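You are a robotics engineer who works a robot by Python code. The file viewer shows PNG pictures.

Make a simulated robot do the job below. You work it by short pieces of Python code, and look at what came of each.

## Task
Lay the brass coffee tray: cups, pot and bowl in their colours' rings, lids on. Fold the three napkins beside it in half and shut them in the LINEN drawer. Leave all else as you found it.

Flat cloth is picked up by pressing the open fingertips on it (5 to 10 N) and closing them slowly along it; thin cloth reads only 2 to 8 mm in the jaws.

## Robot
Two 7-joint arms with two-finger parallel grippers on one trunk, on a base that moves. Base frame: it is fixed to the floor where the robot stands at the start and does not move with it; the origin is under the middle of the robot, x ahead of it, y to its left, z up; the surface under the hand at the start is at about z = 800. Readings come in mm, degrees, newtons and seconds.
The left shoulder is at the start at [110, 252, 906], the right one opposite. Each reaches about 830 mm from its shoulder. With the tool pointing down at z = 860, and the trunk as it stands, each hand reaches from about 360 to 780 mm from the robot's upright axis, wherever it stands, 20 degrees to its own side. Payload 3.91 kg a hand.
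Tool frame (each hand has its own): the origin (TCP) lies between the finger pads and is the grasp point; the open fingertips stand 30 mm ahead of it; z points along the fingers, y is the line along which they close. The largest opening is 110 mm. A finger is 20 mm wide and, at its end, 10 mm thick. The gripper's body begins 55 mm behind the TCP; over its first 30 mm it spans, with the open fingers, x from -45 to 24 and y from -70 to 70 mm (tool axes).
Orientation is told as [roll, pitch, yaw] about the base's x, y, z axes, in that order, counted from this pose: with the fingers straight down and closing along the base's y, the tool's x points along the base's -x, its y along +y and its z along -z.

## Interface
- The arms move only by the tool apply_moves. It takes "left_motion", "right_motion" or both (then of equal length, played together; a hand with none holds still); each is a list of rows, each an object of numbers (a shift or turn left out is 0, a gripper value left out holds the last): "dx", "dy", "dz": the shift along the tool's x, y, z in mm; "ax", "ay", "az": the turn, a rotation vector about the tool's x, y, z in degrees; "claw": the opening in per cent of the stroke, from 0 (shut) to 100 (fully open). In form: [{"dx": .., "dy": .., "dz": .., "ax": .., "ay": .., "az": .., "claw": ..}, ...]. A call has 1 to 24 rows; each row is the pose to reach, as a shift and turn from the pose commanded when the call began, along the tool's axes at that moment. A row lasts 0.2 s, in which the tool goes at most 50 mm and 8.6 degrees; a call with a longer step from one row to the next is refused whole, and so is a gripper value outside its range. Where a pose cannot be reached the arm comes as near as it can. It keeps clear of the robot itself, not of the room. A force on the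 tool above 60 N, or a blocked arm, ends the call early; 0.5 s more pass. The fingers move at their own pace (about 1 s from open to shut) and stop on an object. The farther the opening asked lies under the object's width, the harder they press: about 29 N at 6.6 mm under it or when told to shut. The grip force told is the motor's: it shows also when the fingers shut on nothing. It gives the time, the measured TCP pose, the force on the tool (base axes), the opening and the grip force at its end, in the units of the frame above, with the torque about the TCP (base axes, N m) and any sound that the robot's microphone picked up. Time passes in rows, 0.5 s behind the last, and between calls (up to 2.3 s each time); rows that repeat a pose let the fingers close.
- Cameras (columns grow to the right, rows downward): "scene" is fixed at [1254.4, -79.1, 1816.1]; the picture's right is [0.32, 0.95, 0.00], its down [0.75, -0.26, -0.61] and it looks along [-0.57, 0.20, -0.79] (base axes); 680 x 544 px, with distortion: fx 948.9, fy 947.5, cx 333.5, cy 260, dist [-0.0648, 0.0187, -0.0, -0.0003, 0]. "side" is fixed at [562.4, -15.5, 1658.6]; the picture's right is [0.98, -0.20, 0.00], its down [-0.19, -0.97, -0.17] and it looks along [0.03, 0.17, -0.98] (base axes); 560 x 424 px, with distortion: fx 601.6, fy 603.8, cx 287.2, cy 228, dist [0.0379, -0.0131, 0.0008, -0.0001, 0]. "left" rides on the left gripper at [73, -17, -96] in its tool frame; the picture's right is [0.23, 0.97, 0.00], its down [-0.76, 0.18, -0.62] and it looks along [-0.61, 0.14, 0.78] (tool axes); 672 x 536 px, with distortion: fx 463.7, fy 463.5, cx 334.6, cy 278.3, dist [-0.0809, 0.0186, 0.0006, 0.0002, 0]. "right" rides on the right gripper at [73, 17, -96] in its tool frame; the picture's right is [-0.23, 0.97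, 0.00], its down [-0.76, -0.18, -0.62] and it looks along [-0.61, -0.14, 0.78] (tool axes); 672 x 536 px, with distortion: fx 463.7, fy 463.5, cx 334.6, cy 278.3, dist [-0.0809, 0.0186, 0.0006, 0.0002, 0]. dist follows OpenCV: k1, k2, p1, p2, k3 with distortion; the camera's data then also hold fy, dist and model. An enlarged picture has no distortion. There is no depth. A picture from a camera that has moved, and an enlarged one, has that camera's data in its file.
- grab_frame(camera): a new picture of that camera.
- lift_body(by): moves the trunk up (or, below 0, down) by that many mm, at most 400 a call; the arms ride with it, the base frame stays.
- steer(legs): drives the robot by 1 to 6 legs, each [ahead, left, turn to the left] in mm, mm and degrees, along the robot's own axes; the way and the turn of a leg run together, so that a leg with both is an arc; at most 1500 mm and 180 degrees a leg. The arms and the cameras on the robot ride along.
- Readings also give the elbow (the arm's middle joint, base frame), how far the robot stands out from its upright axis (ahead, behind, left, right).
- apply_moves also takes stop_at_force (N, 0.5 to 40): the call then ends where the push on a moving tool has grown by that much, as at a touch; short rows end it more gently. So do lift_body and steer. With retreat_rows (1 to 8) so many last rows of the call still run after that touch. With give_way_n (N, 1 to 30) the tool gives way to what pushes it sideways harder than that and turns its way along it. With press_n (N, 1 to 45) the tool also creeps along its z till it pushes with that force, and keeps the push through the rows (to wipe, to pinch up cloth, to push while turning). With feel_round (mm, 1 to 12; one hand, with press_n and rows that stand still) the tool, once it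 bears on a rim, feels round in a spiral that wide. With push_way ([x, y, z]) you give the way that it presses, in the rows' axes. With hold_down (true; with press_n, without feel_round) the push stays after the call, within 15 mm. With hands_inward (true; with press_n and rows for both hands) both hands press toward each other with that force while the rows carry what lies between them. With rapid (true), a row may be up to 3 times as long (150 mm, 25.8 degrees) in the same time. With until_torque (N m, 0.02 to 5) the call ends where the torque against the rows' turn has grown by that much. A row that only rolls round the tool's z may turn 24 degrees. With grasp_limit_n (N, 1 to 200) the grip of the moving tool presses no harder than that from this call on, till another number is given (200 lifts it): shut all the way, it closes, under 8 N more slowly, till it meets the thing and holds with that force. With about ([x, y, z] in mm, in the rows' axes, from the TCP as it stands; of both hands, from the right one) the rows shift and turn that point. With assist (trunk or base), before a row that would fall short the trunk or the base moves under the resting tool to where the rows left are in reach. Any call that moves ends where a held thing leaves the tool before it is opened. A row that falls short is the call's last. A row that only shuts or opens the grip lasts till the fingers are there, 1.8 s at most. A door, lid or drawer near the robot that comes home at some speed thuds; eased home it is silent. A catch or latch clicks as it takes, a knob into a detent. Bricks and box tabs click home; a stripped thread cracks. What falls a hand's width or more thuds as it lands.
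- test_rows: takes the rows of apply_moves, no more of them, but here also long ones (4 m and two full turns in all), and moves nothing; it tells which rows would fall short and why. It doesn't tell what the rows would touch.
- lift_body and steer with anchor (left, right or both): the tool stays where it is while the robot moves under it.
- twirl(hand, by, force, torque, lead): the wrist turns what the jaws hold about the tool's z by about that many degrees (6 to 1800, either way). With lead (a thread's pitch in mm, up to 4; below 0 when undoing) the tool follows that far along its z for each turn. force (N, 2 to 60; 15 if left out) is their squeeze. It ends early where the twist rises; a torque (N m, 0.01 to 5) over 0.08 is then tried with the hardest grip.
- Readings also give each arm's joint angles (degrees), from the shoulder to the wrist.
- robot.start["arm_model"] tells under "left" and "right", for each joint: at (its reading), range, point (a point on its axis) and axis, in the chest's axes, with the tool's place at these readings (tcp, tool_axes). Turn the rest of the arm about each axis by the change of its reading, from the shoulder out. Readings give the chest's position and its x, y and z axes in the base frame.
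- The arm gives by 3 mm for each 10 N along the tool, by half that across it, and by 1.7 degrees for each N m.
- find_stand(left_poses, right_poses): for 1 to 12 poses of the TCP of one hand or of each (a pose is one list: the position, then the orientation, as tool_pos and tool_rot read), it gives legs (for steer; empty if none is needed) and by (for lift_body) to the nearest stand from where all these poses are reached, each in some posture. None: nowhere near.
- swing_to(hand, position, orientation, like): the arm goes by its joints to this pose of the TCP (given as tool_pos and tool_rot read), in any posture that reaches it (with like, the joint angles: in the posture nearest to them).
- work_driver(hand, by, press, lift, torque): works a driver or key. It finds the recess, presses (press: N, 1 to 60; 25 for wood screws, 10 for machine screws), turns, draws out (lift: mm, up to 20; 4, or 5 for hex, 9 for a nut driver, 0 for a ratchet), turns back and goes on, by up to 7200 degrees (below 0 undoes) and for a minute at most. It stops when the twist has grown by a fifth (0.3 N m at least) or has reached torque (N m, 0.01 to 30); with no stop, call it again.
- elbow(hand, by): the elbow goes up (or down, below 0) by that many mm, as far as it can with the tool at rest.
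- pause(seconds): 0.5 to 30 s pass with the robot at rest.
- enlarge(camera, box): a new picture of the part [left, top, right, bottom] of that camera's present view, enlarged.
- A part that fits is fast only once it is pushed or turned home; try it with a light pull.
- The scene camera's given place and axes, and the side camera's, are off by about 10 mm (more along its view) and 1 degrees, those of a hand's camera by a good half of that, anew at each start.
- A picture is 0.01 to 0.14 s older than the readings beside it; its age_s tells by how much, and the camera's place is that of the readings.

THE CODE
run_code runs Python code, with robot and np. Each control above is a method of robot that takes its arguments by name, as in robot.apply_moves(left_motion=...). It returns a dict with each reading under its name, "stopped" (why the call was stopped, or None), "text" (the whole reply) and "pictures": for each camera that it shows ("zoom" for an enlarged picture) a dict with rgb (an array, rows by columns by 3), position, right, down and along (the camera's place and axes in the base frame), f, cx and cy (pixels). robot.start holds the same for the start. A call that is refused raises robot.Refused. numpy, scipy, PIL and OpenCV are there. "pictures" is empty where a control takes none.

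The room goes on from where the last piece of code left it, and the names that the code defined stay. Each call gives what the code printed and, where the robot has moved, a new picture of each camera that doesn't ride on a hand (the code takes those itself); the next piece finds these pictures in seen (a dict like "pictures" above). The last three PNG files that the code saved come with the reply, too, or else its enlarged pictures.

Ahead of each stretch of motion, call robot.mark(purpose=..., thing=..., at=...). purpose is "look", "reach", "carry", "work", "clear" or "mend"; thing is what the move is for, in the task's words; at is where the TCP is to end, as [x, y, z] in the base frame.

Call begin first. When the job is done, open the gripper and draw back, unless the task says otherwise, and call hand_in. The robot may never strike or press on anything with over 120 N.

Request:
begin()

```text
The code runs in /workdir/runs/start0.
time: 0.0
left_tool_pos: [517.0, 270.1, 988.3]
left_tool_rot: [0.1, -0.3, -0.3]
left_force: [0.0, 0.0, 0.0]
left_ft_torque: [0.0, 0.0, 0.0]
left_opening: 110.0
left_finger_force: 0.1
left_joint angles: [166.2, 45.9, -92.2, 91.8, 116.2, -111.6, 50.2]
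left_elbow: [317.9, 470.0, 1052.1]
right_tool_pos: [489.6, -84.0, 960.1]
right_tool_rot: [-0.3, 0.2, -0.3]
right_force: [0.0, 0.0, 0.0]
right_ft_torque: [0.0, 0.0, 0.0]
right_opening: 110.0
right_finger_force: 0.1
right_joint angles: [157.6, 23.7, -82.1, 93.7, -63.2, 106.3, -104.1]
right_elbow: [391.0, -359.0, 1053.0]
trunk travel left (down, up): [-168.0, 346.0]
robot x, y, heading: [-0.2, -0.8, 0.0]
stands out: [570.0, 320.0, 540.0, 420.0]
chest position: [95.3, 0.0, 919.3]
chest axes: [[0.7564, 0.0, -0.6541], [0.0, 1.0, 0.0], [0.6541, 0.0, 0.7564]]
at 0 s; pictures: scene, side
```

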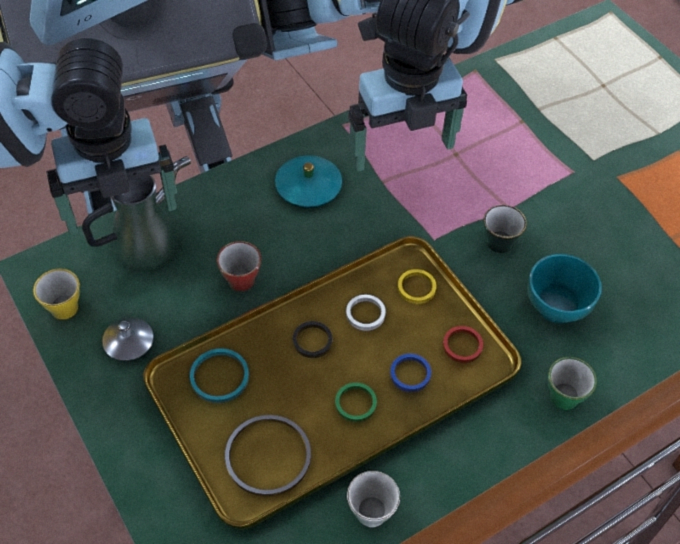

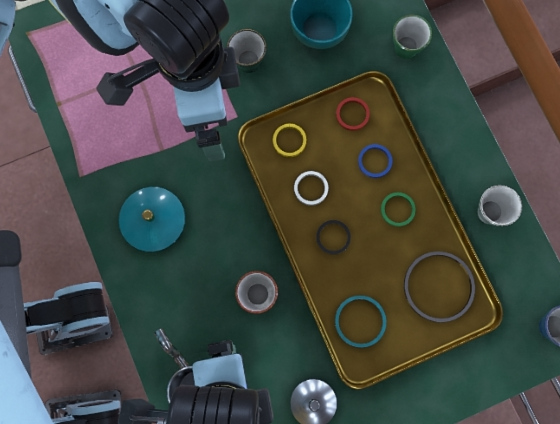

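```python
from PIL import Image
import os, json
print(os.getcwd())
print(robot.start.keys())
for k,v in robot.start.items():
    if k not in('pictures','text'): print(k, v)
for c,p in robot.start['pictures'].items():
    print(c,{k:v for k,v in p.items() if k!='rgb'})
P={}
for c in ['left','right','scene','side']:
    r=robot.grab_frame(camera=c)
    P[c]=r['pictures'][c]
    print(c,{k:v for k,v in P[c].items() if k!='rgb'})
for c in ['left','right']:
    Image.fromarray(P[c]['rgb']).save(f'{c}0.png')
```

```text
/workdir/runs/start0
dict_keys(['stopped', 'text', 'time', 'left_tool_pos', 'left_tool_rot', 'left_force', 'left_ft_torque', 'left_opening', 'left_finger_force', 'left_joint angles', 'left_elbow', 'right_tool_pos', 'right_tool_rot', 'right_force', 'right_ft_torque', 'right_opening', 'right_finger_force', 'right_joint angles', 'right_elbow', 'trunk travel left (down, up)', 'robot x, y, heading', 'stands out', 'chest position', 'chest axes', 'pictures', 'arm_model'])
stopped None
time 0.0
left_tool_pos [517.0, 270.1, 988.3]
left_tool_rot [0.1, -0.3, -0.3]
left_force [0.0, 0.0, 0.0]
left_ft_torque [0.0, 0.0, 0.0]
left_opening 110.0
left_finger_force 0.1
left_joint angles [166.2, 45.9, -92.2, 91.8, 116.2, -111.6, 50.2]
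left_elbow [317.9, 470.0, 1052.1]
right_tool_pos [489.6, -84.0, 960.1]
right_tool_rot [-0.3, 0.2, -0.3]
right_force [0.0, 0.0, 0.0]
right_ft_torque [0.0, 0.0, 0.0]
right_opening 110.0
right_finger_force 0.1
right_joint angles [157.6, 23.7, -82.1, 93.7, -63.2, 106.3, -104.1]
right_elbow [391.0, -359.0, 1053.0]
trunk travel left (down, up) [-168.0, 346.0]
robot x, y, heading [-0.2, -0.8, 0.0]
stands out [570.0, 320.0, 540.0, 420.0]
chest position [95.3, 0.0, 919.3]
chest axes [[0.7564, 0.0, -0.6541], [0.0, 1.0, 0.0], [0.6541, 0.0, 0.7564]]
arm_model {'left': {'at': [166.18, 45.85, -92.16, 91.82, 116.23, -111.63, 50.23], 'range': [[-66.0, 170.0], [-23.0, 147.0], [-147.0, 147.0], [2.0, 144.0], [-164.0, 164.0], [-115.0, 115.0], [-172.0, 172.0]], 'point': [[20.0, 182.0, 0.0], [20.0, 252.0, 0.0], [36.6, 323.6, 67.5], [81.6, 469.9, 245.7], [106.7, 420.1, 332.1], [149.0, 270.1, 471.1], [185.2, 270.1, 429.7]], 'axis': [[0.0, -1.0, 0.0], [-0.9711, 0.0, 0.2388], [-0.1664, -0.7175, -0.6764], [0.9639, 0.0262, -0.2649], [-0.2024, 0.7185, -0.6655], [-0.5811, -0.6351, -0.5089], [-0.6581, -0.0011, 0.7529]], 'slides': [False, False, False, False, False, False, False], 'tcp': [274.0, 270.3, 328.0], 'tool_axes': [[-0.7529, 0.0059, -0.6581], [0.0037, 1.0, 0.0047], [0.6581, 0.0011, -0.7529]]}, 'right': {'at': [157.64, 23.71, -82.13, 93.67, -63.23, 106.26, -104.14], 'range': [[-66.0, 170.0], [-23.0, 147.0], [-147.0, 147.0], [2.0, 144.0], [-164.0, 164.0], [-115.0, 115.0], [-172.0, 172.0]], 'point': [[20.0, -182.0, 0.0], [20.0, -252.0, 0.0], [54.8, -292.2, 84.5], [136.6, -358.6, 294.4], [147.4, -277.4, 356.5], [147.9, -83.0, 432.9], [183.7, -83.3, 391.1]], 'axis': [[0.0, -1.0, 0.0], [0.9248, 0.0, -0.3804], [0.3482, -0.4022, 0.8467], [-0.9371, -0.1254, 0.3258], [0.0025, 0.9308, 0.3655], [-0.7338,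 0.25, -0.6317], [0.6515, -0.0046, -0.7586]], 'slides': [False, False, False, False, False, False, False], 'tcp': [271.7, -83.9, 288.7], 'tool_axes': [[-0.7586, 0.0059, -0.6515], [0.0075, 1.0, 0.0003], [0.6515, -0.0046, -0.7586]]}}
scene {'position': array([1254.4,  -79.1, 1816.1]), 'right': array([0.3231, 0.9464, 0.    ]), 'down': array([ 0.7518, -0.2566, -0.6075]), 'along': array([-0.5749,  0.1963, -0.7944]), 'f': 948.9, 'cx': 333.5, 'cy': 260.0, 'fy': 947.5, 'dist': array([-0.0648,  0.0187, -0.    , -0.0003,  0.    ]), 'model': 'radial', 'age_s': 0.077}
right {'position': array([ 418.4,  -65.8, 1054.5]), 'right': array([ 0.2343,  0.9722, -0.0053]), 'down': array([ 0.7619, -0.1802,  0.6221]), 'along': array([ 0.6038, -0.1498, -0.783 ]), 'f': 463.7, 'cx': 334.6, 'cy': 278.3, 'fy': 463.5, 'dist': array([-0.0809,  0.0186,  0.0006,  0.0002,  0.    ]), 'model': 'radial', 'age_s': 0.043}
left {'position': array([ 444.3,  253.6, 1083.9]), 'right': array([-2.203e-01,  9.755e-01, -4.000e-04]), 'down': array([0.7591, 0.1717, 0.6279]), 'along': array([ 0.6126,  0.138 , -0.7783]), 'f': 463.7, 'cx': 334.6, 'cy': 278.3, 'fy': 463.5, 'dist': array([-0.0809,  0.0186,  0.0006,  0.0002,  0.    ]), 'model': 'radial', 'age_s': 0.043}
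side {'position': array([ 562.4,  -15.5, 1658.6]), 'right': array([ 0.9807, -0.1954,  0.    ]), 'down': array([-0.1925, -0.9659, -0.1731]), 'along': array([ 0.0338,  0.1697, -0.9849]), 'f': 601.6, 'cx': 287.2, 'cy': 228.0, 'fy': 603.8, 'dist': array([ 0.0379, -0.0131,  0.0008, -0.0001,  0.    ]), 'model': 'radial', 'age_s': 0.06}
left {'position': array([ 444.3,  253.6, 1083.9]), 'right': array([-2.203e-01,  9.755e-01, -4.000e-04]), 'down': array([0.7591, 0.1717, 0.6279]), 'along': array([ 0.6126,  0.138 , -0.7783]), 'f': 463.7, 'cx': 334.6, 'cy': 278.3, 'fy': 463.5, 'dist': array([-0.0809,  0.0186,  0.0006,  0.0002,  0.    ]), 'model': 'radial', 'age_s': 0.043}
right {'position': array([ 418.4,  -65.8, 1054.5]), 'right': array([ 0.2343,  0.9722, -0.0053]), 'down': array([ 0.7619, -0.1802,  0.6221]), 'along': array([ 0.6038, -0.1498, -0.783 ]), 'f': 463.7, 'cx': 334.6, 'cy': 278.3, 'fy': 463.5, 'dist': array([-0.0809,  0.0186,  0.0006,  0.0002,  0.    ]), 'model': 'radial', 'age_s': 0.043}
scene {'position': array([1254.4,  -79.1, 1816.1]), 'right': array([0.3231, 0.9464, 0.    ]), 'down': array([ 0.7518, -0.2566, -0.6075]), 'along': array([-0.5749,  0.1963, -0.7944]), 'f': 948.9, 'cx': 333.5, 'cy': 260.0, 'fy': 947.5, 'dist': array([-0.0648,  0.0187, -0.    , -0.0003,  0.    ]), 'model': 'radial', 'age_s': 0.077}
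side {'position': array([ 562.4,  -15.5, 1658.6]), 'right': array([ 0.9807, -0.1954,  0.    ]), 'down': array([-0.1925, -0.9659, -0.1731]), 'along': array([ 0.0338,  0.1697, -0.9849]), 'f': 601.6, 'cx': 287.2, 'cy': 228.0, 'fy': 603.8, 'dist': array([ 0.0379, -0.0131,  0.0008, -0.0001,  0.    ]), 'model': 'radial', 'age_s': 0.06}
at 0 s; pictures: left0.png, right0.png
```

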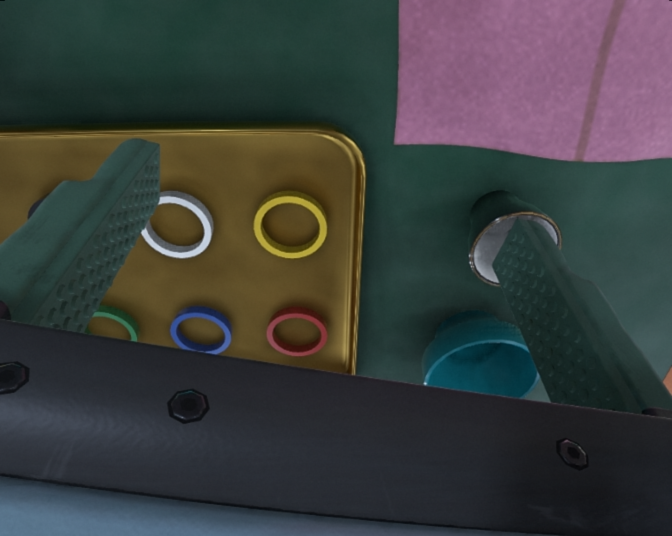

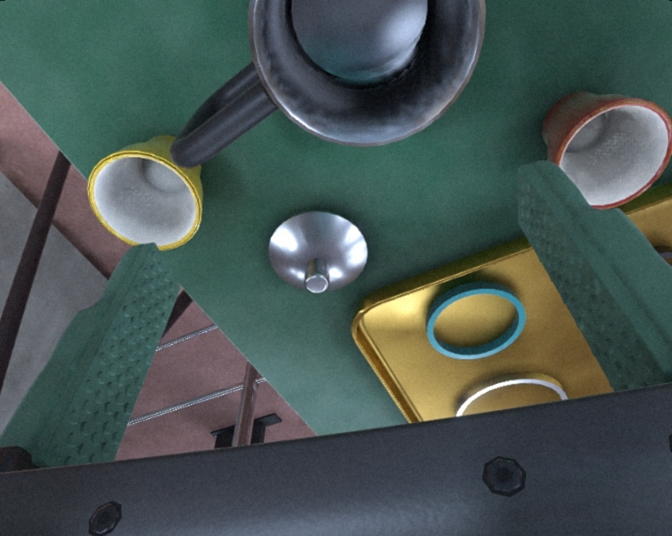

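```python
import cv2, math
from scipy.spatial.transform import Rotation as Rot
from scipy.optimize import least_squares
np.set_printoptions(precision=1, suppress=True, linewidth=160)
def camR(p):
    R=np.array([p['right'],p['down'],p['along']],float)
    u,s,vt=np.linalg.svd(R); return u@vt
def camK(p): return np.array([[p['f'],0,p['cx']],[0,p.get('fy',p['f']),p['cy']],[0,0,1.]])
def camD(p):
    d=p.get('dist',None)
    return np.zeros(5) if d is None else np.array(d,float)
def proj(p,X):
    X=np.atleast_2d(np.array(X,float))
    Xc=(X-np.array(p['position']))@camR(p).T
    uv,_=cv2.projectPoints(Xc,np.zeros(3),np.zeros(3),camK(p),camD(p))
    return uv.reshape(-1,2)
def ray(p,uv):
    uv=np.atleast_2d(np.array(uv,float))
    n=cv2.undistortPointsIter(uv.reshape(-1,1,2),camK(p),camD(p),None,None,(3,50,1e-9)).reshape(-1,2)
    d=np.c_[n,np.ones(len(n))]@camR(p)
    return d/np.linalg.norm(d,axis=1,keepdims=True)
def onz(p,uv,z):
    d=ray(p,uv); o=np.array(p['position'],float)
    t=(z-o[2])/d[:,2]
    return o+d*t[:,None]
def tri(*obs):
    A=np.zeros((3,3));b=np.zeros(3);L=[]
    for p,uv in obs:
        d=ray(p,uv)[0];o=np.array(p['position'],float)
        M=np.eye(3)-np.outer(d,d);A+=M;b+=M@o;L.append((M,o))
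    X=np.linalg.solve(A,b)
    return X,[round(float(np.linalg.norm(M@(X-o))),1) for M,o in L]
def save(p,name,scale=1):
    im=Image.fromarray(p['rgb'] if isinstance(p,dict) else p)
    if scale!=1: im=im.resize((int(im.width*scale),int(im.height*scale)),Image.LANCZOS)
    im.save(name)
def zoom(cam,box,name=None):
    r=robot.enlarge(camera=cam,box=box); p=r['pictures']['zoom']
    if name: save(p,name)
    return p
Z1=zoom('scene',[0,130,300,380],'z1.png')
Z2=zoom('scene',[420,0,680,220],'z2.png')
Z3=zoom('side',[0,0,260,200],'z3.png')
print({k:v for k,v in Z1.items() if k!='rgb'},Z1['rgb'].shape)
```

```text
{'position': array([1254.4,  -79.1, 1816.1]), 'right': array([0.3, 0.9, 0. ]), 'down': array([ 0.8, -0.3, -0.6]), 'along': array([-0.6,  0.2, -0.8]), 'f': 2048.4, 'cx': 739.2, 'cy': 283.5, 'age_s': 0.077} (545, 680, 3)
at 0 s; pictures: z1.png, z2.png, z3.png
```

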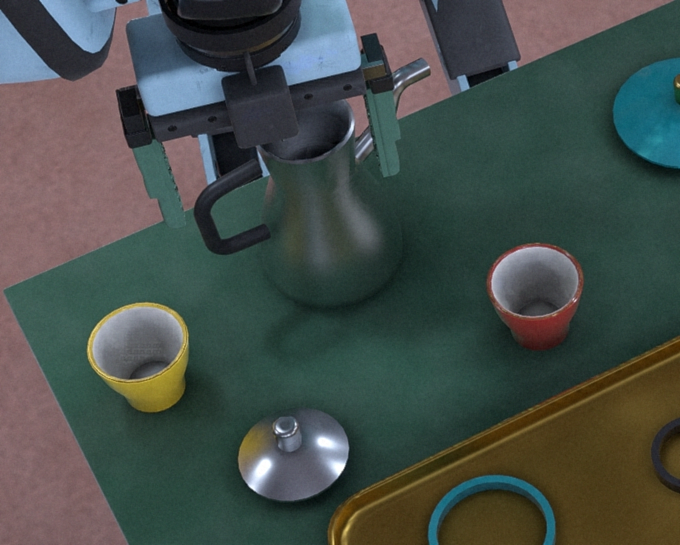

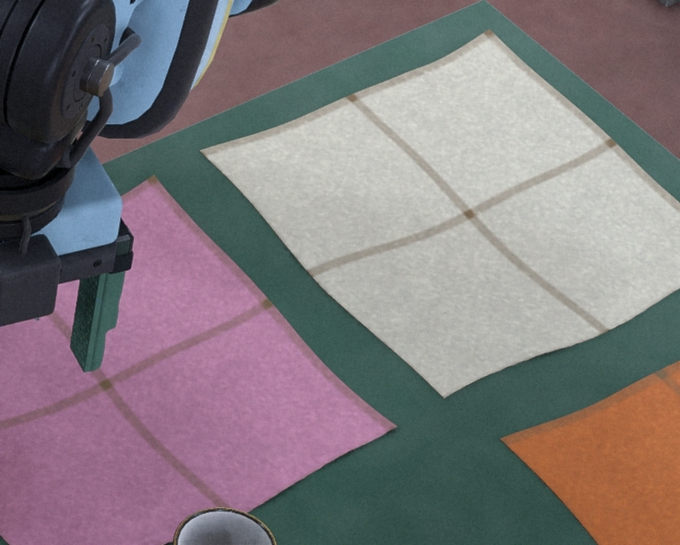

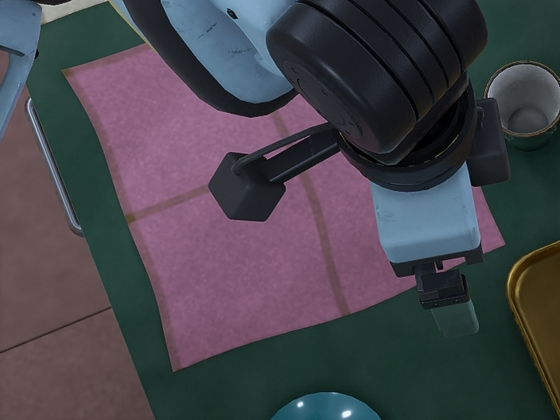

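```python
def plan(p,z,x0,x1,y0,y1,s=1.0,grid=50,name=None):
    # picture: up = +x, left = +y
    H=int((x1-x0)*s);W=int((y1-y0)*s)
    xs=x1-np.arange(H)/s; ys=y1-np.arange(W)/s
    X,Y=np.meshgrid(xs,ys,indexing='ij')
    pts=np.c_[X.ravel(),Y.ravel(),np.full(X.size,z)]
    Xc=(pts-np.array(p['position']))@camR(p).T
    ok=Xc[:,2]>10
    xn=Xc[:,0]/Xc[:,2];yn=Xc[:,1]/Xc[:,2];r2=xn*xn+yn*yn
    ok&=r2<1.3
    k1,k2,p1,p2,k3=camD(p)
    rad=1+k1*r2+k2*r2*r2+k3*r2**3
    u=(xn*rad+2*p1*xn*yn+p2*(r2+2*xn*xn))*p['f']+p['cx'];v=(yn*rad+p1*(r2+2*yn*yn)+2*p2*xn*yn)*p.get('fy',p['f'])+p['cy']
    u[~ok]=-10
    im=cv2.remap(p['rgb'],u.reshape(H,W).astype(np.float32),v.reshape(H,W).astype(np.float32),cv2.INTER_CUBIC)
    im=im.copy()
    if grid:
        ov=im.copy()
        for x in range(int(math.ceil(x0/grid)*grid),int(x1)+1,grid):
            r=int(round((x1-x)*s));cv2.line(ov,(0,r),(W,r),(255,255,255),1);cv2.putText(im,str(x),(2,r-2),0,0.4,(255,255,0),1);cv2.putText(ov,str(x),(2,r-2),0,0.4,(255,255,0),1)
        for y in range(int(math.ceil(y0/grid)*grid),int(y1)+1,grid):
            c=int(round((y1-y)*s));cv2.line(ov,(c,0),(c,H),(255,255,255),1);cv2.putText(im,str(y),(c+2,12),0,0.4,(255,255,0),1);cv2.putText(ov,str(y),(c+2,12),0,0.4,(255,255,0),1)
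        im=cv2.addWeighted(im,0.75,ov,0.25,0)
    if name: Image.fromarray(im).save(name)
    return im
plan(P['scene'],800,250,1150,-400,950,0.9,100,'p1.png');plan(P['side'],800,250,1150,-400,950,0.9,100,'p2.png')
Z=zoom('side',[420,260,560,424],'z3.png')
```

```text
at 0 s; pictures: p1.png, p2.png, z3.png
```

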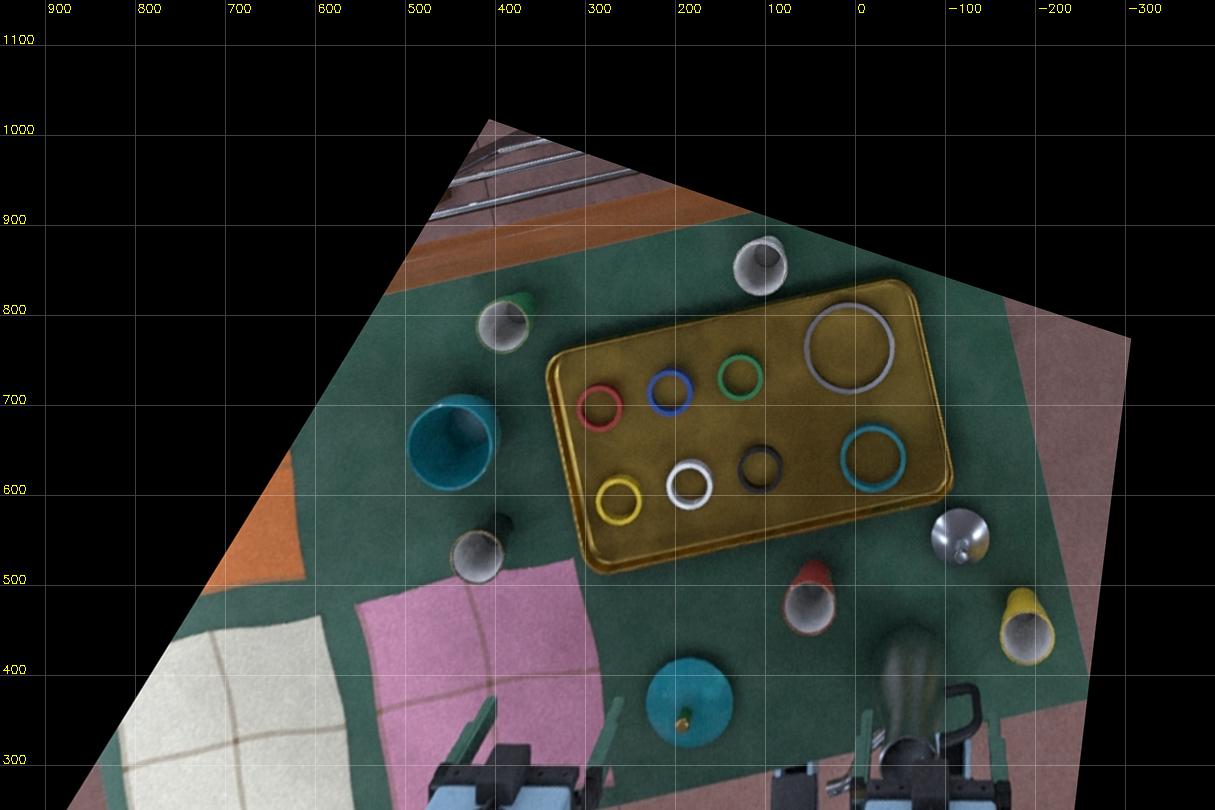

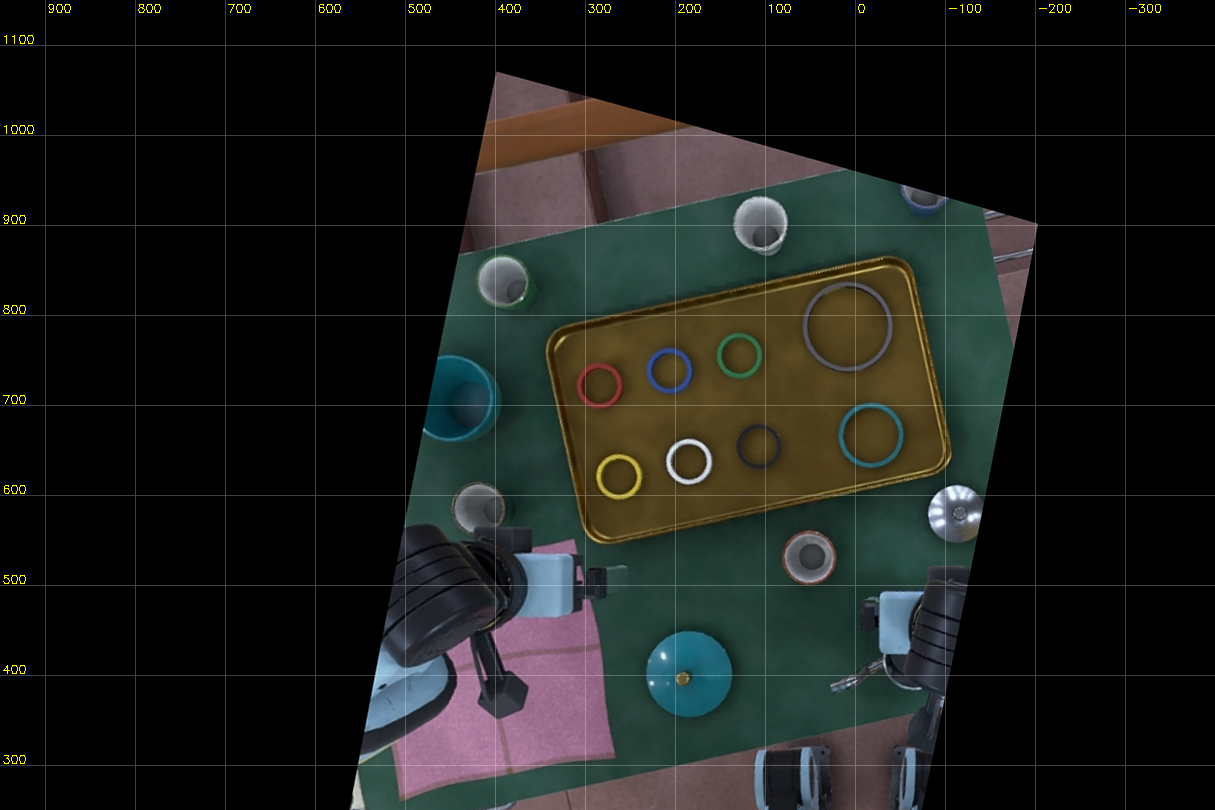

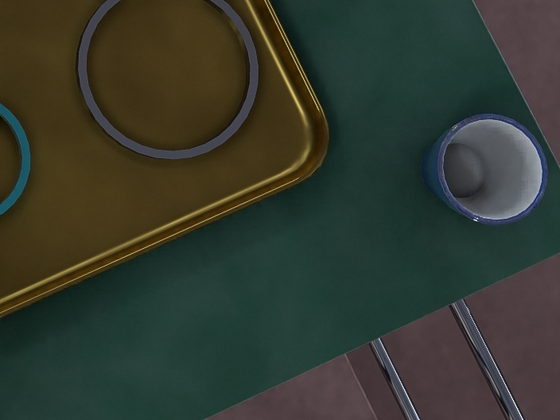

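```python
ZA=zoom('scene',[130,220,530,540],'z1.png')
ZB=zoom('side',[200,60,560,400],'z2.png')
ZC=zoom('left',[60,100,420,400],'z3.png')
for z in (ZA,ZB,ZC): print({k:v for k,v in z.items() if k!='rgb'},z['rgb'].shape)
```

```text
{'position': array([1254.4,  -79.1, 1816.1]), 'right': array([0.3, 0.9, 0. ]), 'down': array([ 0.8, -0.3, -0.6]), 'along': array([-0.6,  0.2, -0.8]), 'f': 1599.5, 'cx': 345.8, 'cy': 68.1, 'age_s': 0.077} (545, 680, 3)
{'position': array([ 562.4,  -15.5, 1658.6]), 'right': array([ 1. , -0.2,  0. ]), 'down': array([-0.2, -1. , -0.2]), 'along': array([ 0. ,  0.2, -1. ]), 'f': 748.6, 'cx': 182.1, 'cy': 207.6, 'age_s': 0.06} (420, 560, 3)
{'position': array([ 444.3,  253.6, 1083.9]), 'right': array([-0.2,  1. , -0. ]), 'down': array([0.8, 0.2, 0.6]), 'along': array([ 0.6,  0.1, -0.8]), 'f': 800.4, 'cx': 507.7, 'cy': 320.5, 'age_s': 0.043} (538, 672, 3)
at 0 s; pictures: z1.png, z2.png, z3.png
```

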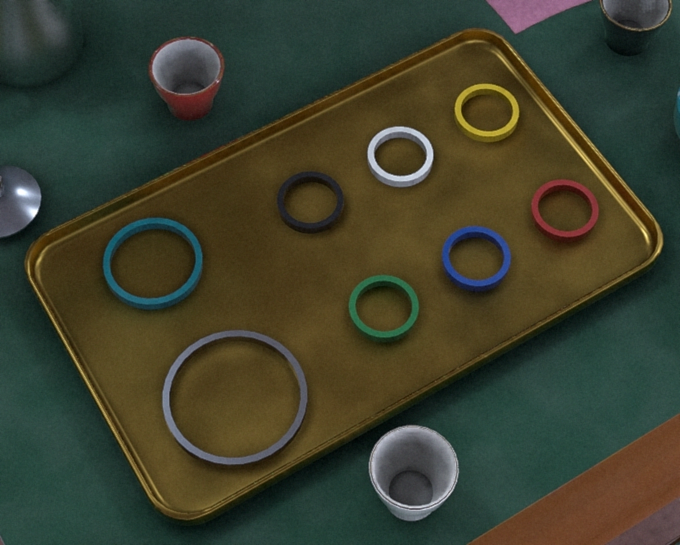

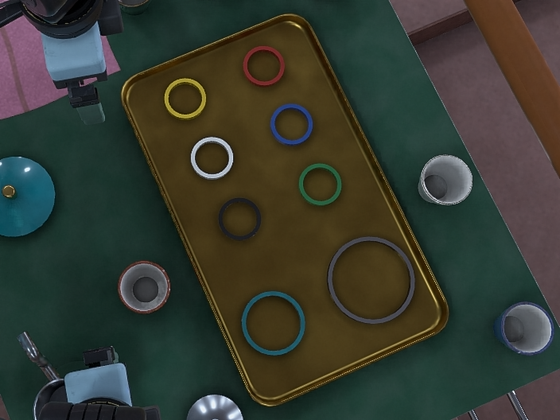

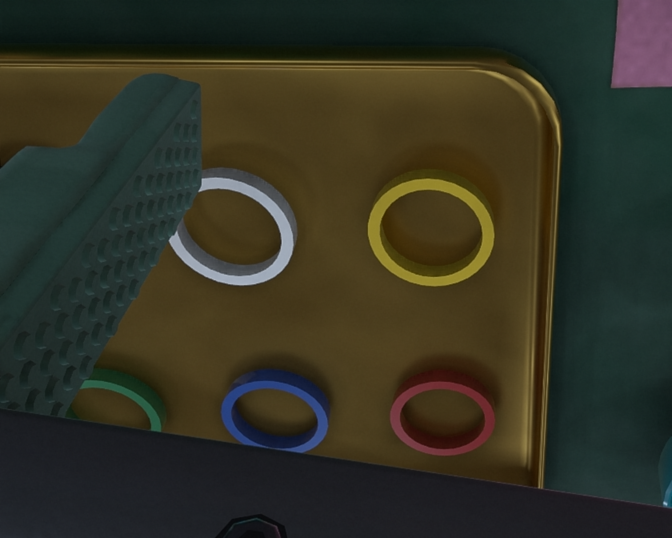

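```python
from scipy.ndimage import map_coordinates, gaussian_filter
def circ(c,r,n=90,a0=0,a1=360):
    a=np.radians(np.linspace(a0,a1,n,endpoint=False))
    return np.c_[c[0]+r*np.cos(a),c[1]+r*np.sin(a),np.full(n,c[2])]
def samp(img,uv):
    return np.stack([map_coordinates(img[...,k],[uv[...,1],uv[...,0]],order=1,mode='nearest') for k in range(img.shape[2])],-1)
def smooth(p,s=0.8):
    return np.stack([gaussian_filter(p['rgb'][...,k].astype(float),s) for k in range(3)],-1)
def ring_score(p,img,c,radii,n=120,d=0.5,cap=40):
    s=0
    for r in radii:
        a=samp(img,proj(p,circ(c,r-d,n)));b=samp(img,proj(p,circ(c,r+d,n)))
        s+=np.sqrt(np.minimum(np.linalg.norm(a-b,axis=1),cap*3)).mean()
    return s
def fit_ring(p,uv,z,r0,w=None,span=3,rspan=2,sm=0.8):
    from scipy.optimize import minimize
    img=smooth(p,sm);c0=onz(p,uv,z)[0];best=None
    def f(x):
        rr=[x[2]] if w is None else [x[2],x[2]-w]
        return -ring_score(p,img,[x[0],x[1],z],rr)
    cand=[(f([c0[0]+dx,c0[1]+dy,r0+dr]),[c0[0]+dx,c0[1]+dy,r0+dr]) for dx in np.arange(-span,span+.1,1) for dy in np.arange(-span,span+.1,1) for dr in np.arange(-rspan,rspan+.1,1)]
    cand.sort(key=lambda t:t[0])
    x0=np.array(cand[0][1])
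    res=minimize(f,x0,method='Nelder-Mead',options=dict(xatol=0.02,fatol=1e-4,initial_simplex=np.vstack([x0,x0+np.eye(3)*0.6])))
    return np.array([res.x[0],res.x[1],z]),res.x[2]
def draw(p,items,name,scale=1.5,box=None):
    im=p['rgb']
    ox=oy=0
    if box: im=im[box[1]:box[3],box[0]:box[2]];ox,oy=box[:2]
    im=cv2.resize(im,None,fx=scale,fy=scale,interpolation=cv2.INTER_CUBIC)
    for it in items:
        col=(255,0,255)
        if isinstance(it,tuple): it,col=it
        uv=(proj(p,it)-[ox,oy]+0.5)*scale-0.5
        for u in uv:
            if abs(u).max()<5000: cv2.circle(im,(int(round(u[0]*16)),int(round(u[1]*16))),16 if len(uv)>8 else 40,col,-1,cv2.LINE_AA,4)
    if name: Image.fromarray(im).save(name)
    return im
ZD=zoom('right',[250,160,600,440])
init={'A':(ZA,dict(ry=(487,110),rw=(400,154),rk=(311,200),rr=(565,207),rb=(476,256),rg=(384,306),rt=(153,261),rs=(235,396))),
'B':(ZB,dict(ry=(185,98),rw=(212,158),rk=(239,218),rr=(264,65),rb=(292,124),rg=(320,184),rt=(273,323),rs=(371,280))),
'C':(ZC,dict(ry=(431,232),rw=(231,231),rr=(443,418),rb=(275,417))),
'D':(P['right'],dict(rt=(476,323)))}
R0=dict(ry=24.5,rw=24.5,rk=24.5,rr=24.5,rb=24.5,rg=24.5,rt=35.5,rs=49.5)
FIT={}
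for k,(p,d) in init.items():
    items=[]
    for n,uv in d.items():
        c,r=fit_ring(p,uv,810,R0[n],w=4,span=2,rspan=2)
        FIT[k,n]=(p,c,r);print(k,n,c,round(r,2))
        items+= [circ(c,r,40),circ(c,r-4,40)]
    draw(p,items,f'f{k}.png' if k!='B' else None)
```

```text
A ry [599.7 259.8 810. ] 24.65
A rw [616.7 182.2 810. ] 24.64
A rk [633.8 104.4 810. ] 24.63
A rr [702.1 281.1 810. ] 24.52
A rb [719.1 203.6 810. ] 24.55
A rg [736.1 126.1 810. ] 24.58
A rt [646.6 -19.9 810. ] 35.64
A rs [768.4   6.3 810. ] 49.44
B ry [620.3 259.4 810. ] 24.24
B rw [636.9 182.6 810. ] 24.26
B rk [653.5 105.7 810. ] 24.24
B rr [720.1 280.7 810. ] 24.21
B rb [736.8 203.9 810. ] 24.23
B rg [753.3 127.1 810. ] 24.23
B rt [665.7 -17.5 810. ] 35.06
B rs [785.1   8.2 810. ] 48.76
C ry [623.2 261.9 810. ] 25.16
C rw [640.7 182.2 810. ] 25.17
C rr [727.5 284.6 810. ] 25.2
C rb [744.9 204.7 810. ] 25.15
D rt [674.3 -21.9 810. ] 35.7
at 0 s; pictures: fA.png, fC.png, fD.png
```

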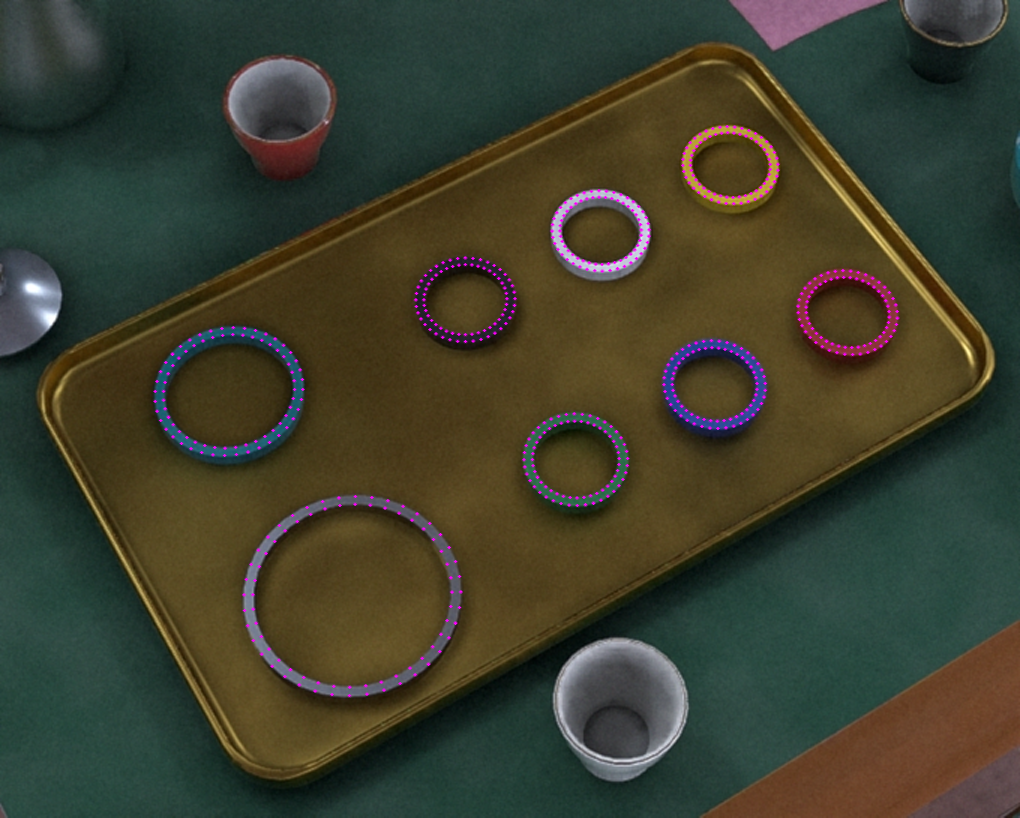

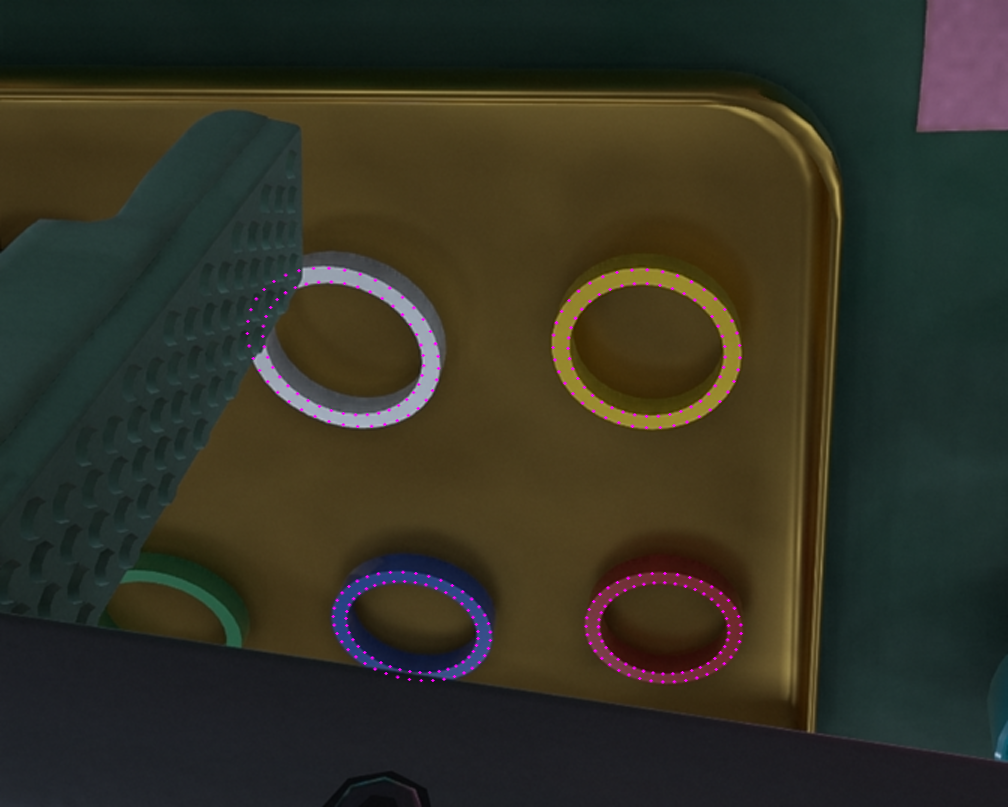

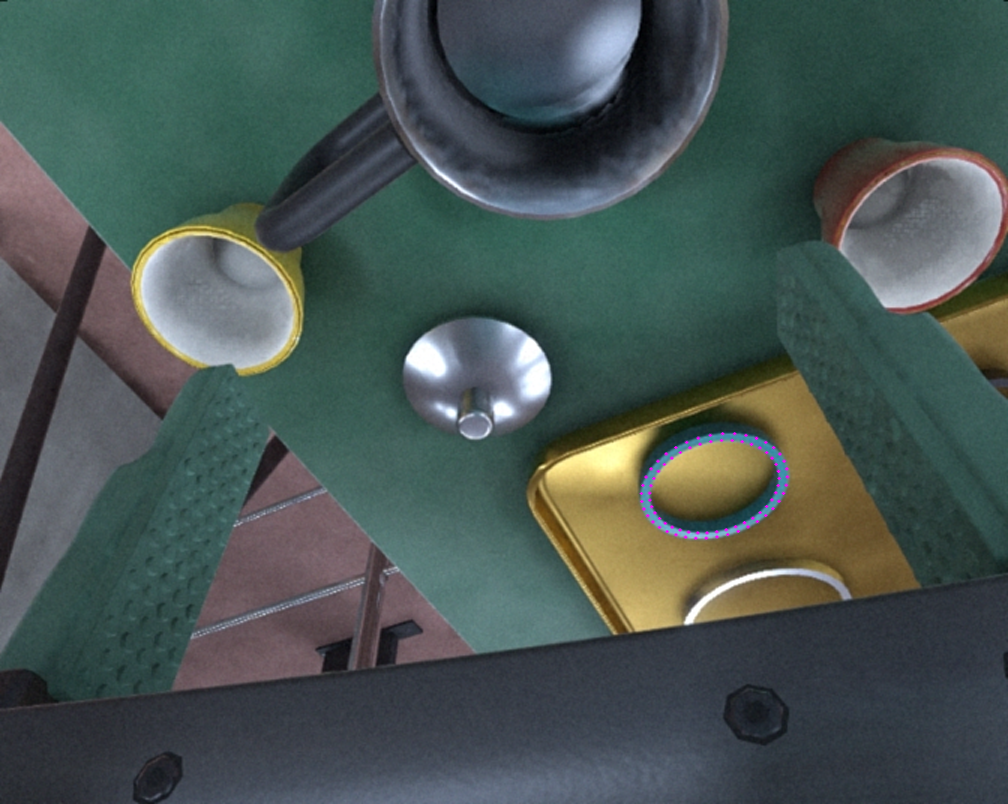

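```python
P0=dict(P)
def zoomat(cam,uv,w):
    p=P[cam];H,W=p['rgb'].shape[:2]
    h=w*H/W
    x0=min(max(uv[0]-w/2,0),W-w);y0=min(max(uv[1]-h/2,0),H-h)
    return zoom(cam,[int(x0),int(y0),int(x0+w),int(y0+h)])
def montage(ims,name,cols=3,w=None):
    ims=[i['rgb'] if isinstance(i,dict) else i for i in ims]
    if w: ims=[cv2.resize(i,(w,int(i.shape[0]*w/i.shape[1])),interpolation=cv2.INTER_AREA) for i in ims]
    H=max(i.shape[0] for i in ims);W=max(i.shape[1] for i in ims)
    rows=(len(ims)+cols-1)//cols
    M=np.zeros((rows*H,cols*W,3),np.uint8)
    for k,i in enumerate(ims): M[k//cols*H:k//cols*H+i.shape[0],k%cols*W:k%cols*W+i.shape[1]]=i
    Image.fromarray(M).save(name)
guess={'scene':dict(cy=((57,286),855,27),cr=((239,258),855,27),ck=((505,221),855,27),cg=((572,378),855,27),cw=((373,495),855,27),bowl=((565,283),850,45),lp=((128,340),804,31),lb=((308,181),806,47)),
'side':dict(cr=((256,292),855,27),ck=((246,48),855,27),cg=((412,34),855,27),cw=((500,205),855,27),cb=((562,326),855,27),bowl=((321,12),850,45),lp=((314,402),804,31),lb=((152,219),806,47)),
'left':dict(ck=((515,248),855,27),bowl=((484,383),850,45)),
'right':dict(cy=((145,200),855,27),cr=((616,154),855,27),lp=((318,250),804,31))}
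for cam,d in guess.items():
    ims=[]
    for n,(uv,z,r0) in d.items():
        zp=zoomat(cam,uv,120 if cam in('scene','side') else 200)
        c0=onz(P[cam],uv,z)[0]
        c,r=fit_ring(zp,proj(zp,c0)[0],z,r0,span=3,rspan=2,sm=1.2)
        FIT[cam,n]=(zp,c,r);print(cam,n,c,round(r,2))
        ims.append(draw(zp,[circ(c,r,40)],None,1))
    if cam in('scene','side'): montage(ims,f'm_{cam}.png',4,400)
    elif cam=='left': il=ims
    else: montage(il+ims,'m_h.png',3,450)
```

```text
scene cy [ 487.4 -184.5  855. ] 28.98
scene cr [518.   44.4 855. ] 25.79
scene ck [570.5 393.6 855. ] 28.04
scene cg [813.9 366.6 855. ] 25.74
scene cw [873.8  95.7 855. ] 27.92
scene bowl [682.7 426.5 850. ] 44.28
scene lp [ 556.2 -116.2  804. ] 32.12
scene lb [375.3 183.1 806. ] 48.29
side cr [533.   46.5 855. ] 25.26
side ck [584.4 390.4 855. ] 25.08
side cg [821.  365.5 855. ] 25.08
side cw [880.9  96.9 855. ] 28.3
side cb [920.7 -75.2 855. ] 24.64
side bowl [700.1 422.9 850. ] 44.95
side lp [ 579.5 -112.9  804. ] 31.53
side lb [403.1 182.8 806. ] 47.17
left ck [578.9 398.  855. ] 26.23
left bowl [704.  433.1 850. ] 43.41
right cy [ 504.9 -184.5  855. ] 25.15
right cr [532.7  39.8 855. ] 24.74
right lp [ 589.5 -119.9  804. ] 32.57
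at 0 s; pictures: m_scene.png, m_side.png, m_h.png
```

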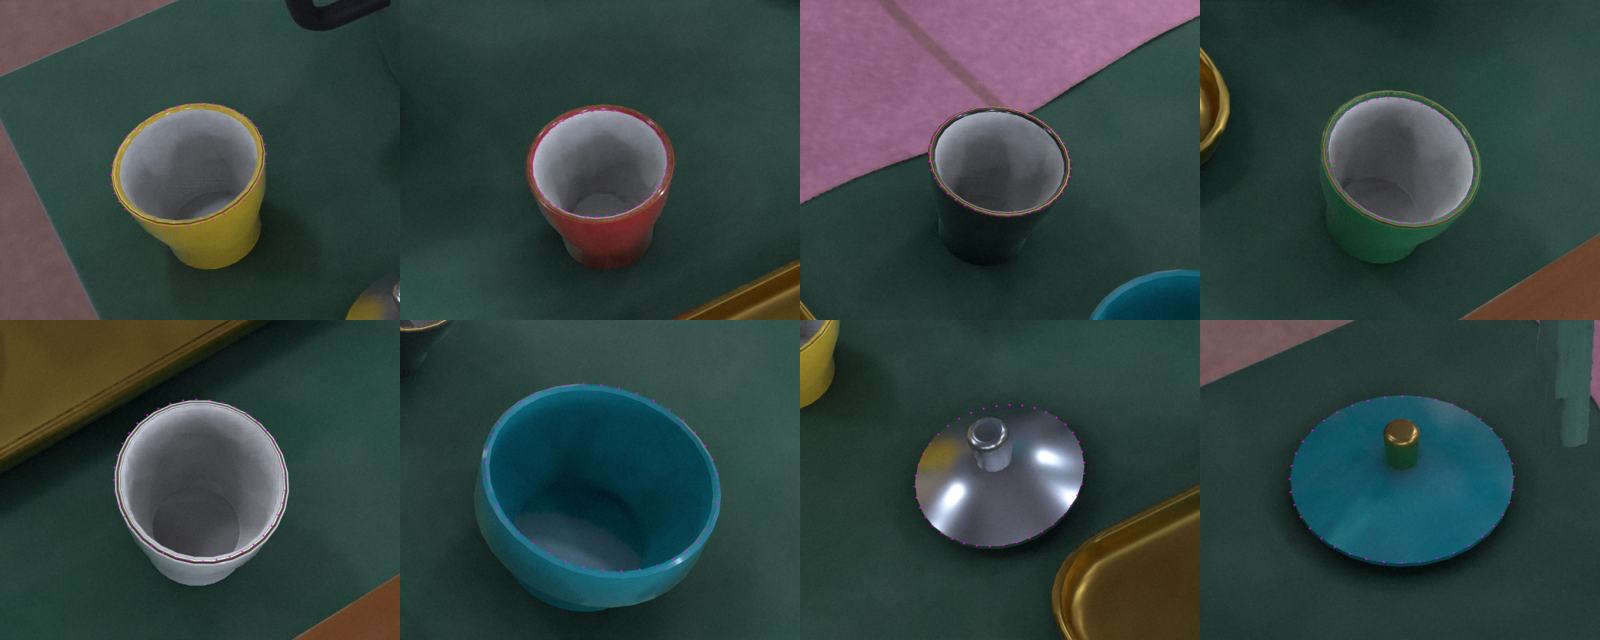

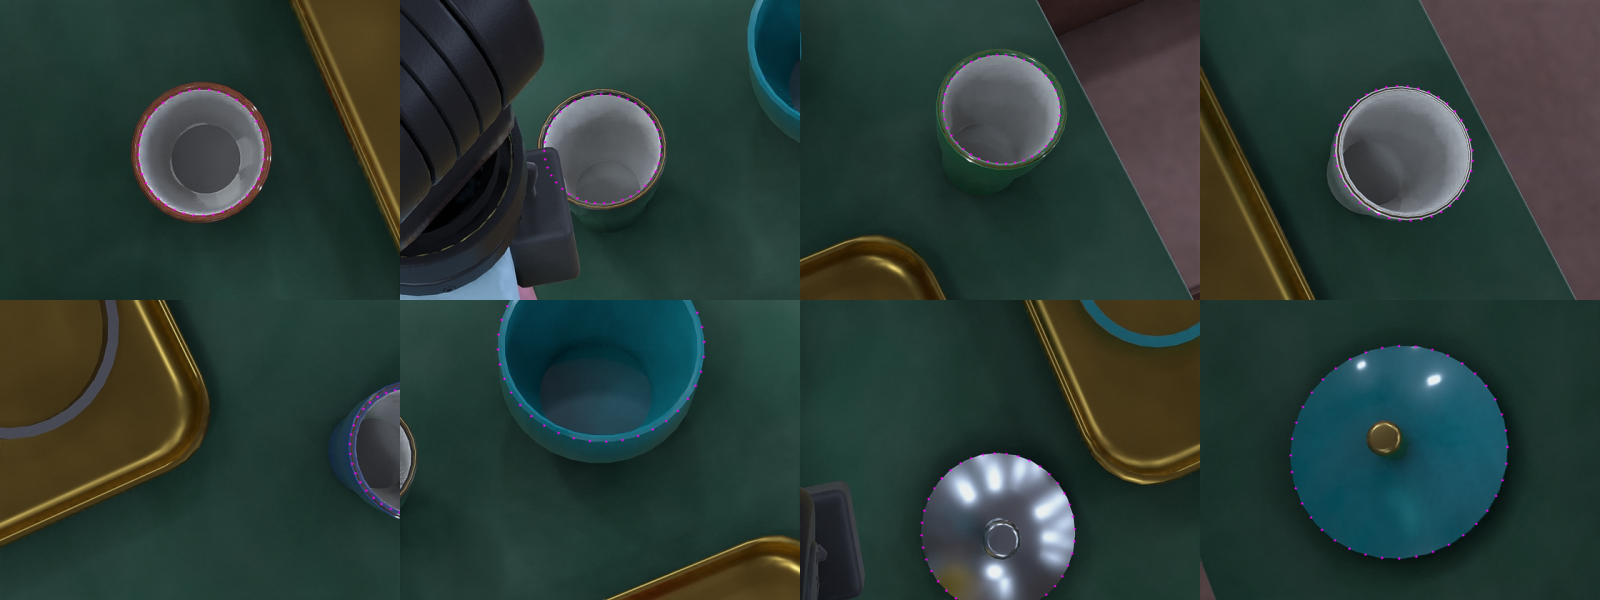

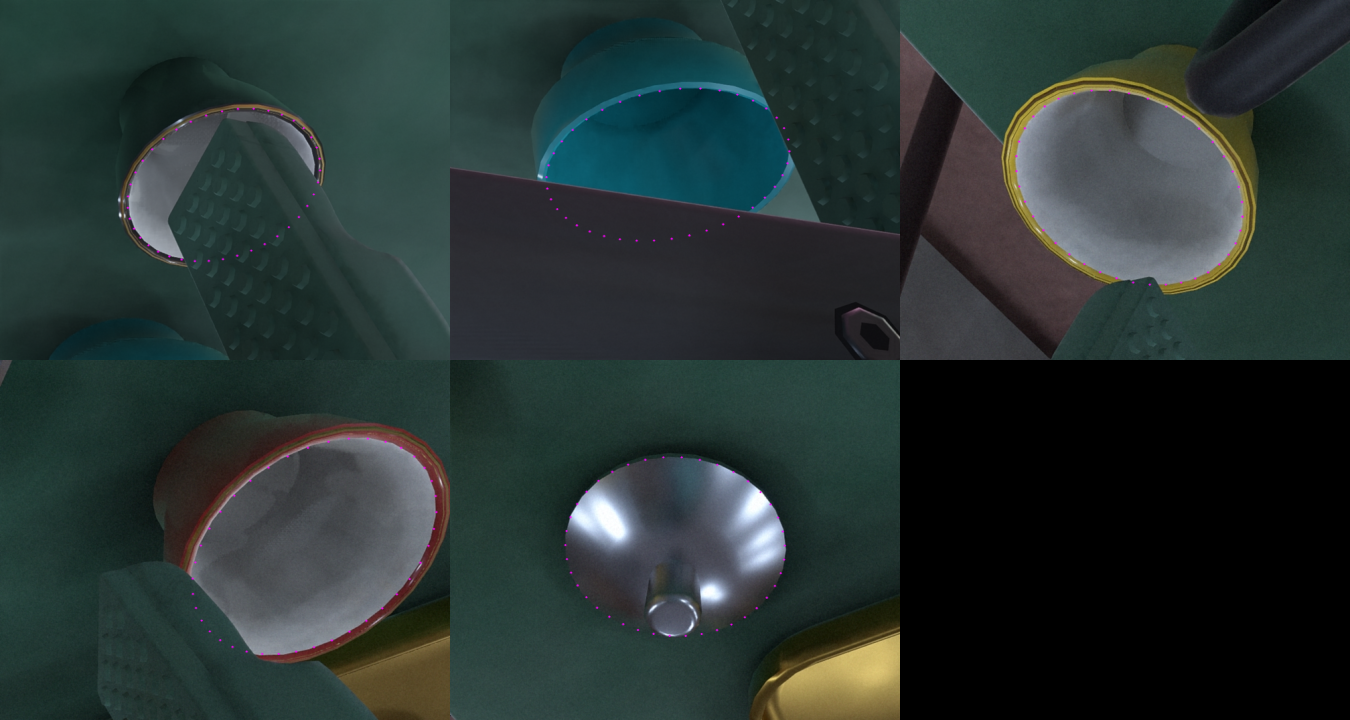

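```python
def RT(rot):
    return Rot.from_euler('xyz',rot,degrees=True).as_matrix()@np.diag([-1.,1,-1])
def rotof(R):
    return Rot.from_matrix(R@np.diag([-1.,1,-1])).as_euler('xyz',degrees=True)
S=robot.start
def pose(h,r=None):
    r=r or S
    return np.array(r[h+'_tool_pos'],float),RT(r[h+'_tool_rot'])
for h in('left','right'):
    t,R=pose(h)
    print(h,R.T@(P[h]['position']-t),np.round(camR(P[h])@R,4).tolist())
def tips(h,r=None,op=None):
    t,R=pose(h,r);o=(op if op is not None else (r or S)[h+'_opening'])/2
    return np.array([t+R@np.array([x,s*(o+y),30]) for s in(-1,1) for x in(-10,10) for y in(0,10)])
ZT={}
ims=[]
for cam,h,s in[('scene','left',0),('scene','left',1),('scene','right',0),('scene','right',1),('side','left',0),('side','right',1)]:
    T=tips(h)[4*s:4*s+4]
    uv=proj(P[cam],T.mean(0))[0]
    zp=zoomat(cam,uv,110);ZT[cam,h,s]=zp
    ims.append(draw(zp,[T],None,1))
montage(ims,'m1.png',3,540)
ims=[]
for h in('left','right'):
    for s in(0,1):
        T=tips(h)[4*s:4*s+4]
        uv=proj(P[h],T.mean(0))[0]
        zp=zoomat(h,uv,160);ZT[h,h,s]=zp
        ims.append(draw(zp,[T],None,1))
montage(ims,'m2.png',2)
```

```text
left [ 72.1 -16.7 -96. ] [[0.2254, 0.9743, 0.0009], [-0.7615, 0.1768, -0.6236], [-0.6078, 0.1398, 0.7817]]
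right [ 71.6  17.3 -94.2] [[-0.2292, 0.9734, -0.0006], [-0.7607, -0.1795, -0.6238], [-0.6073, -0.1425, 0.7816]]
at 0 s; pictures: m1.png, m2.png
```

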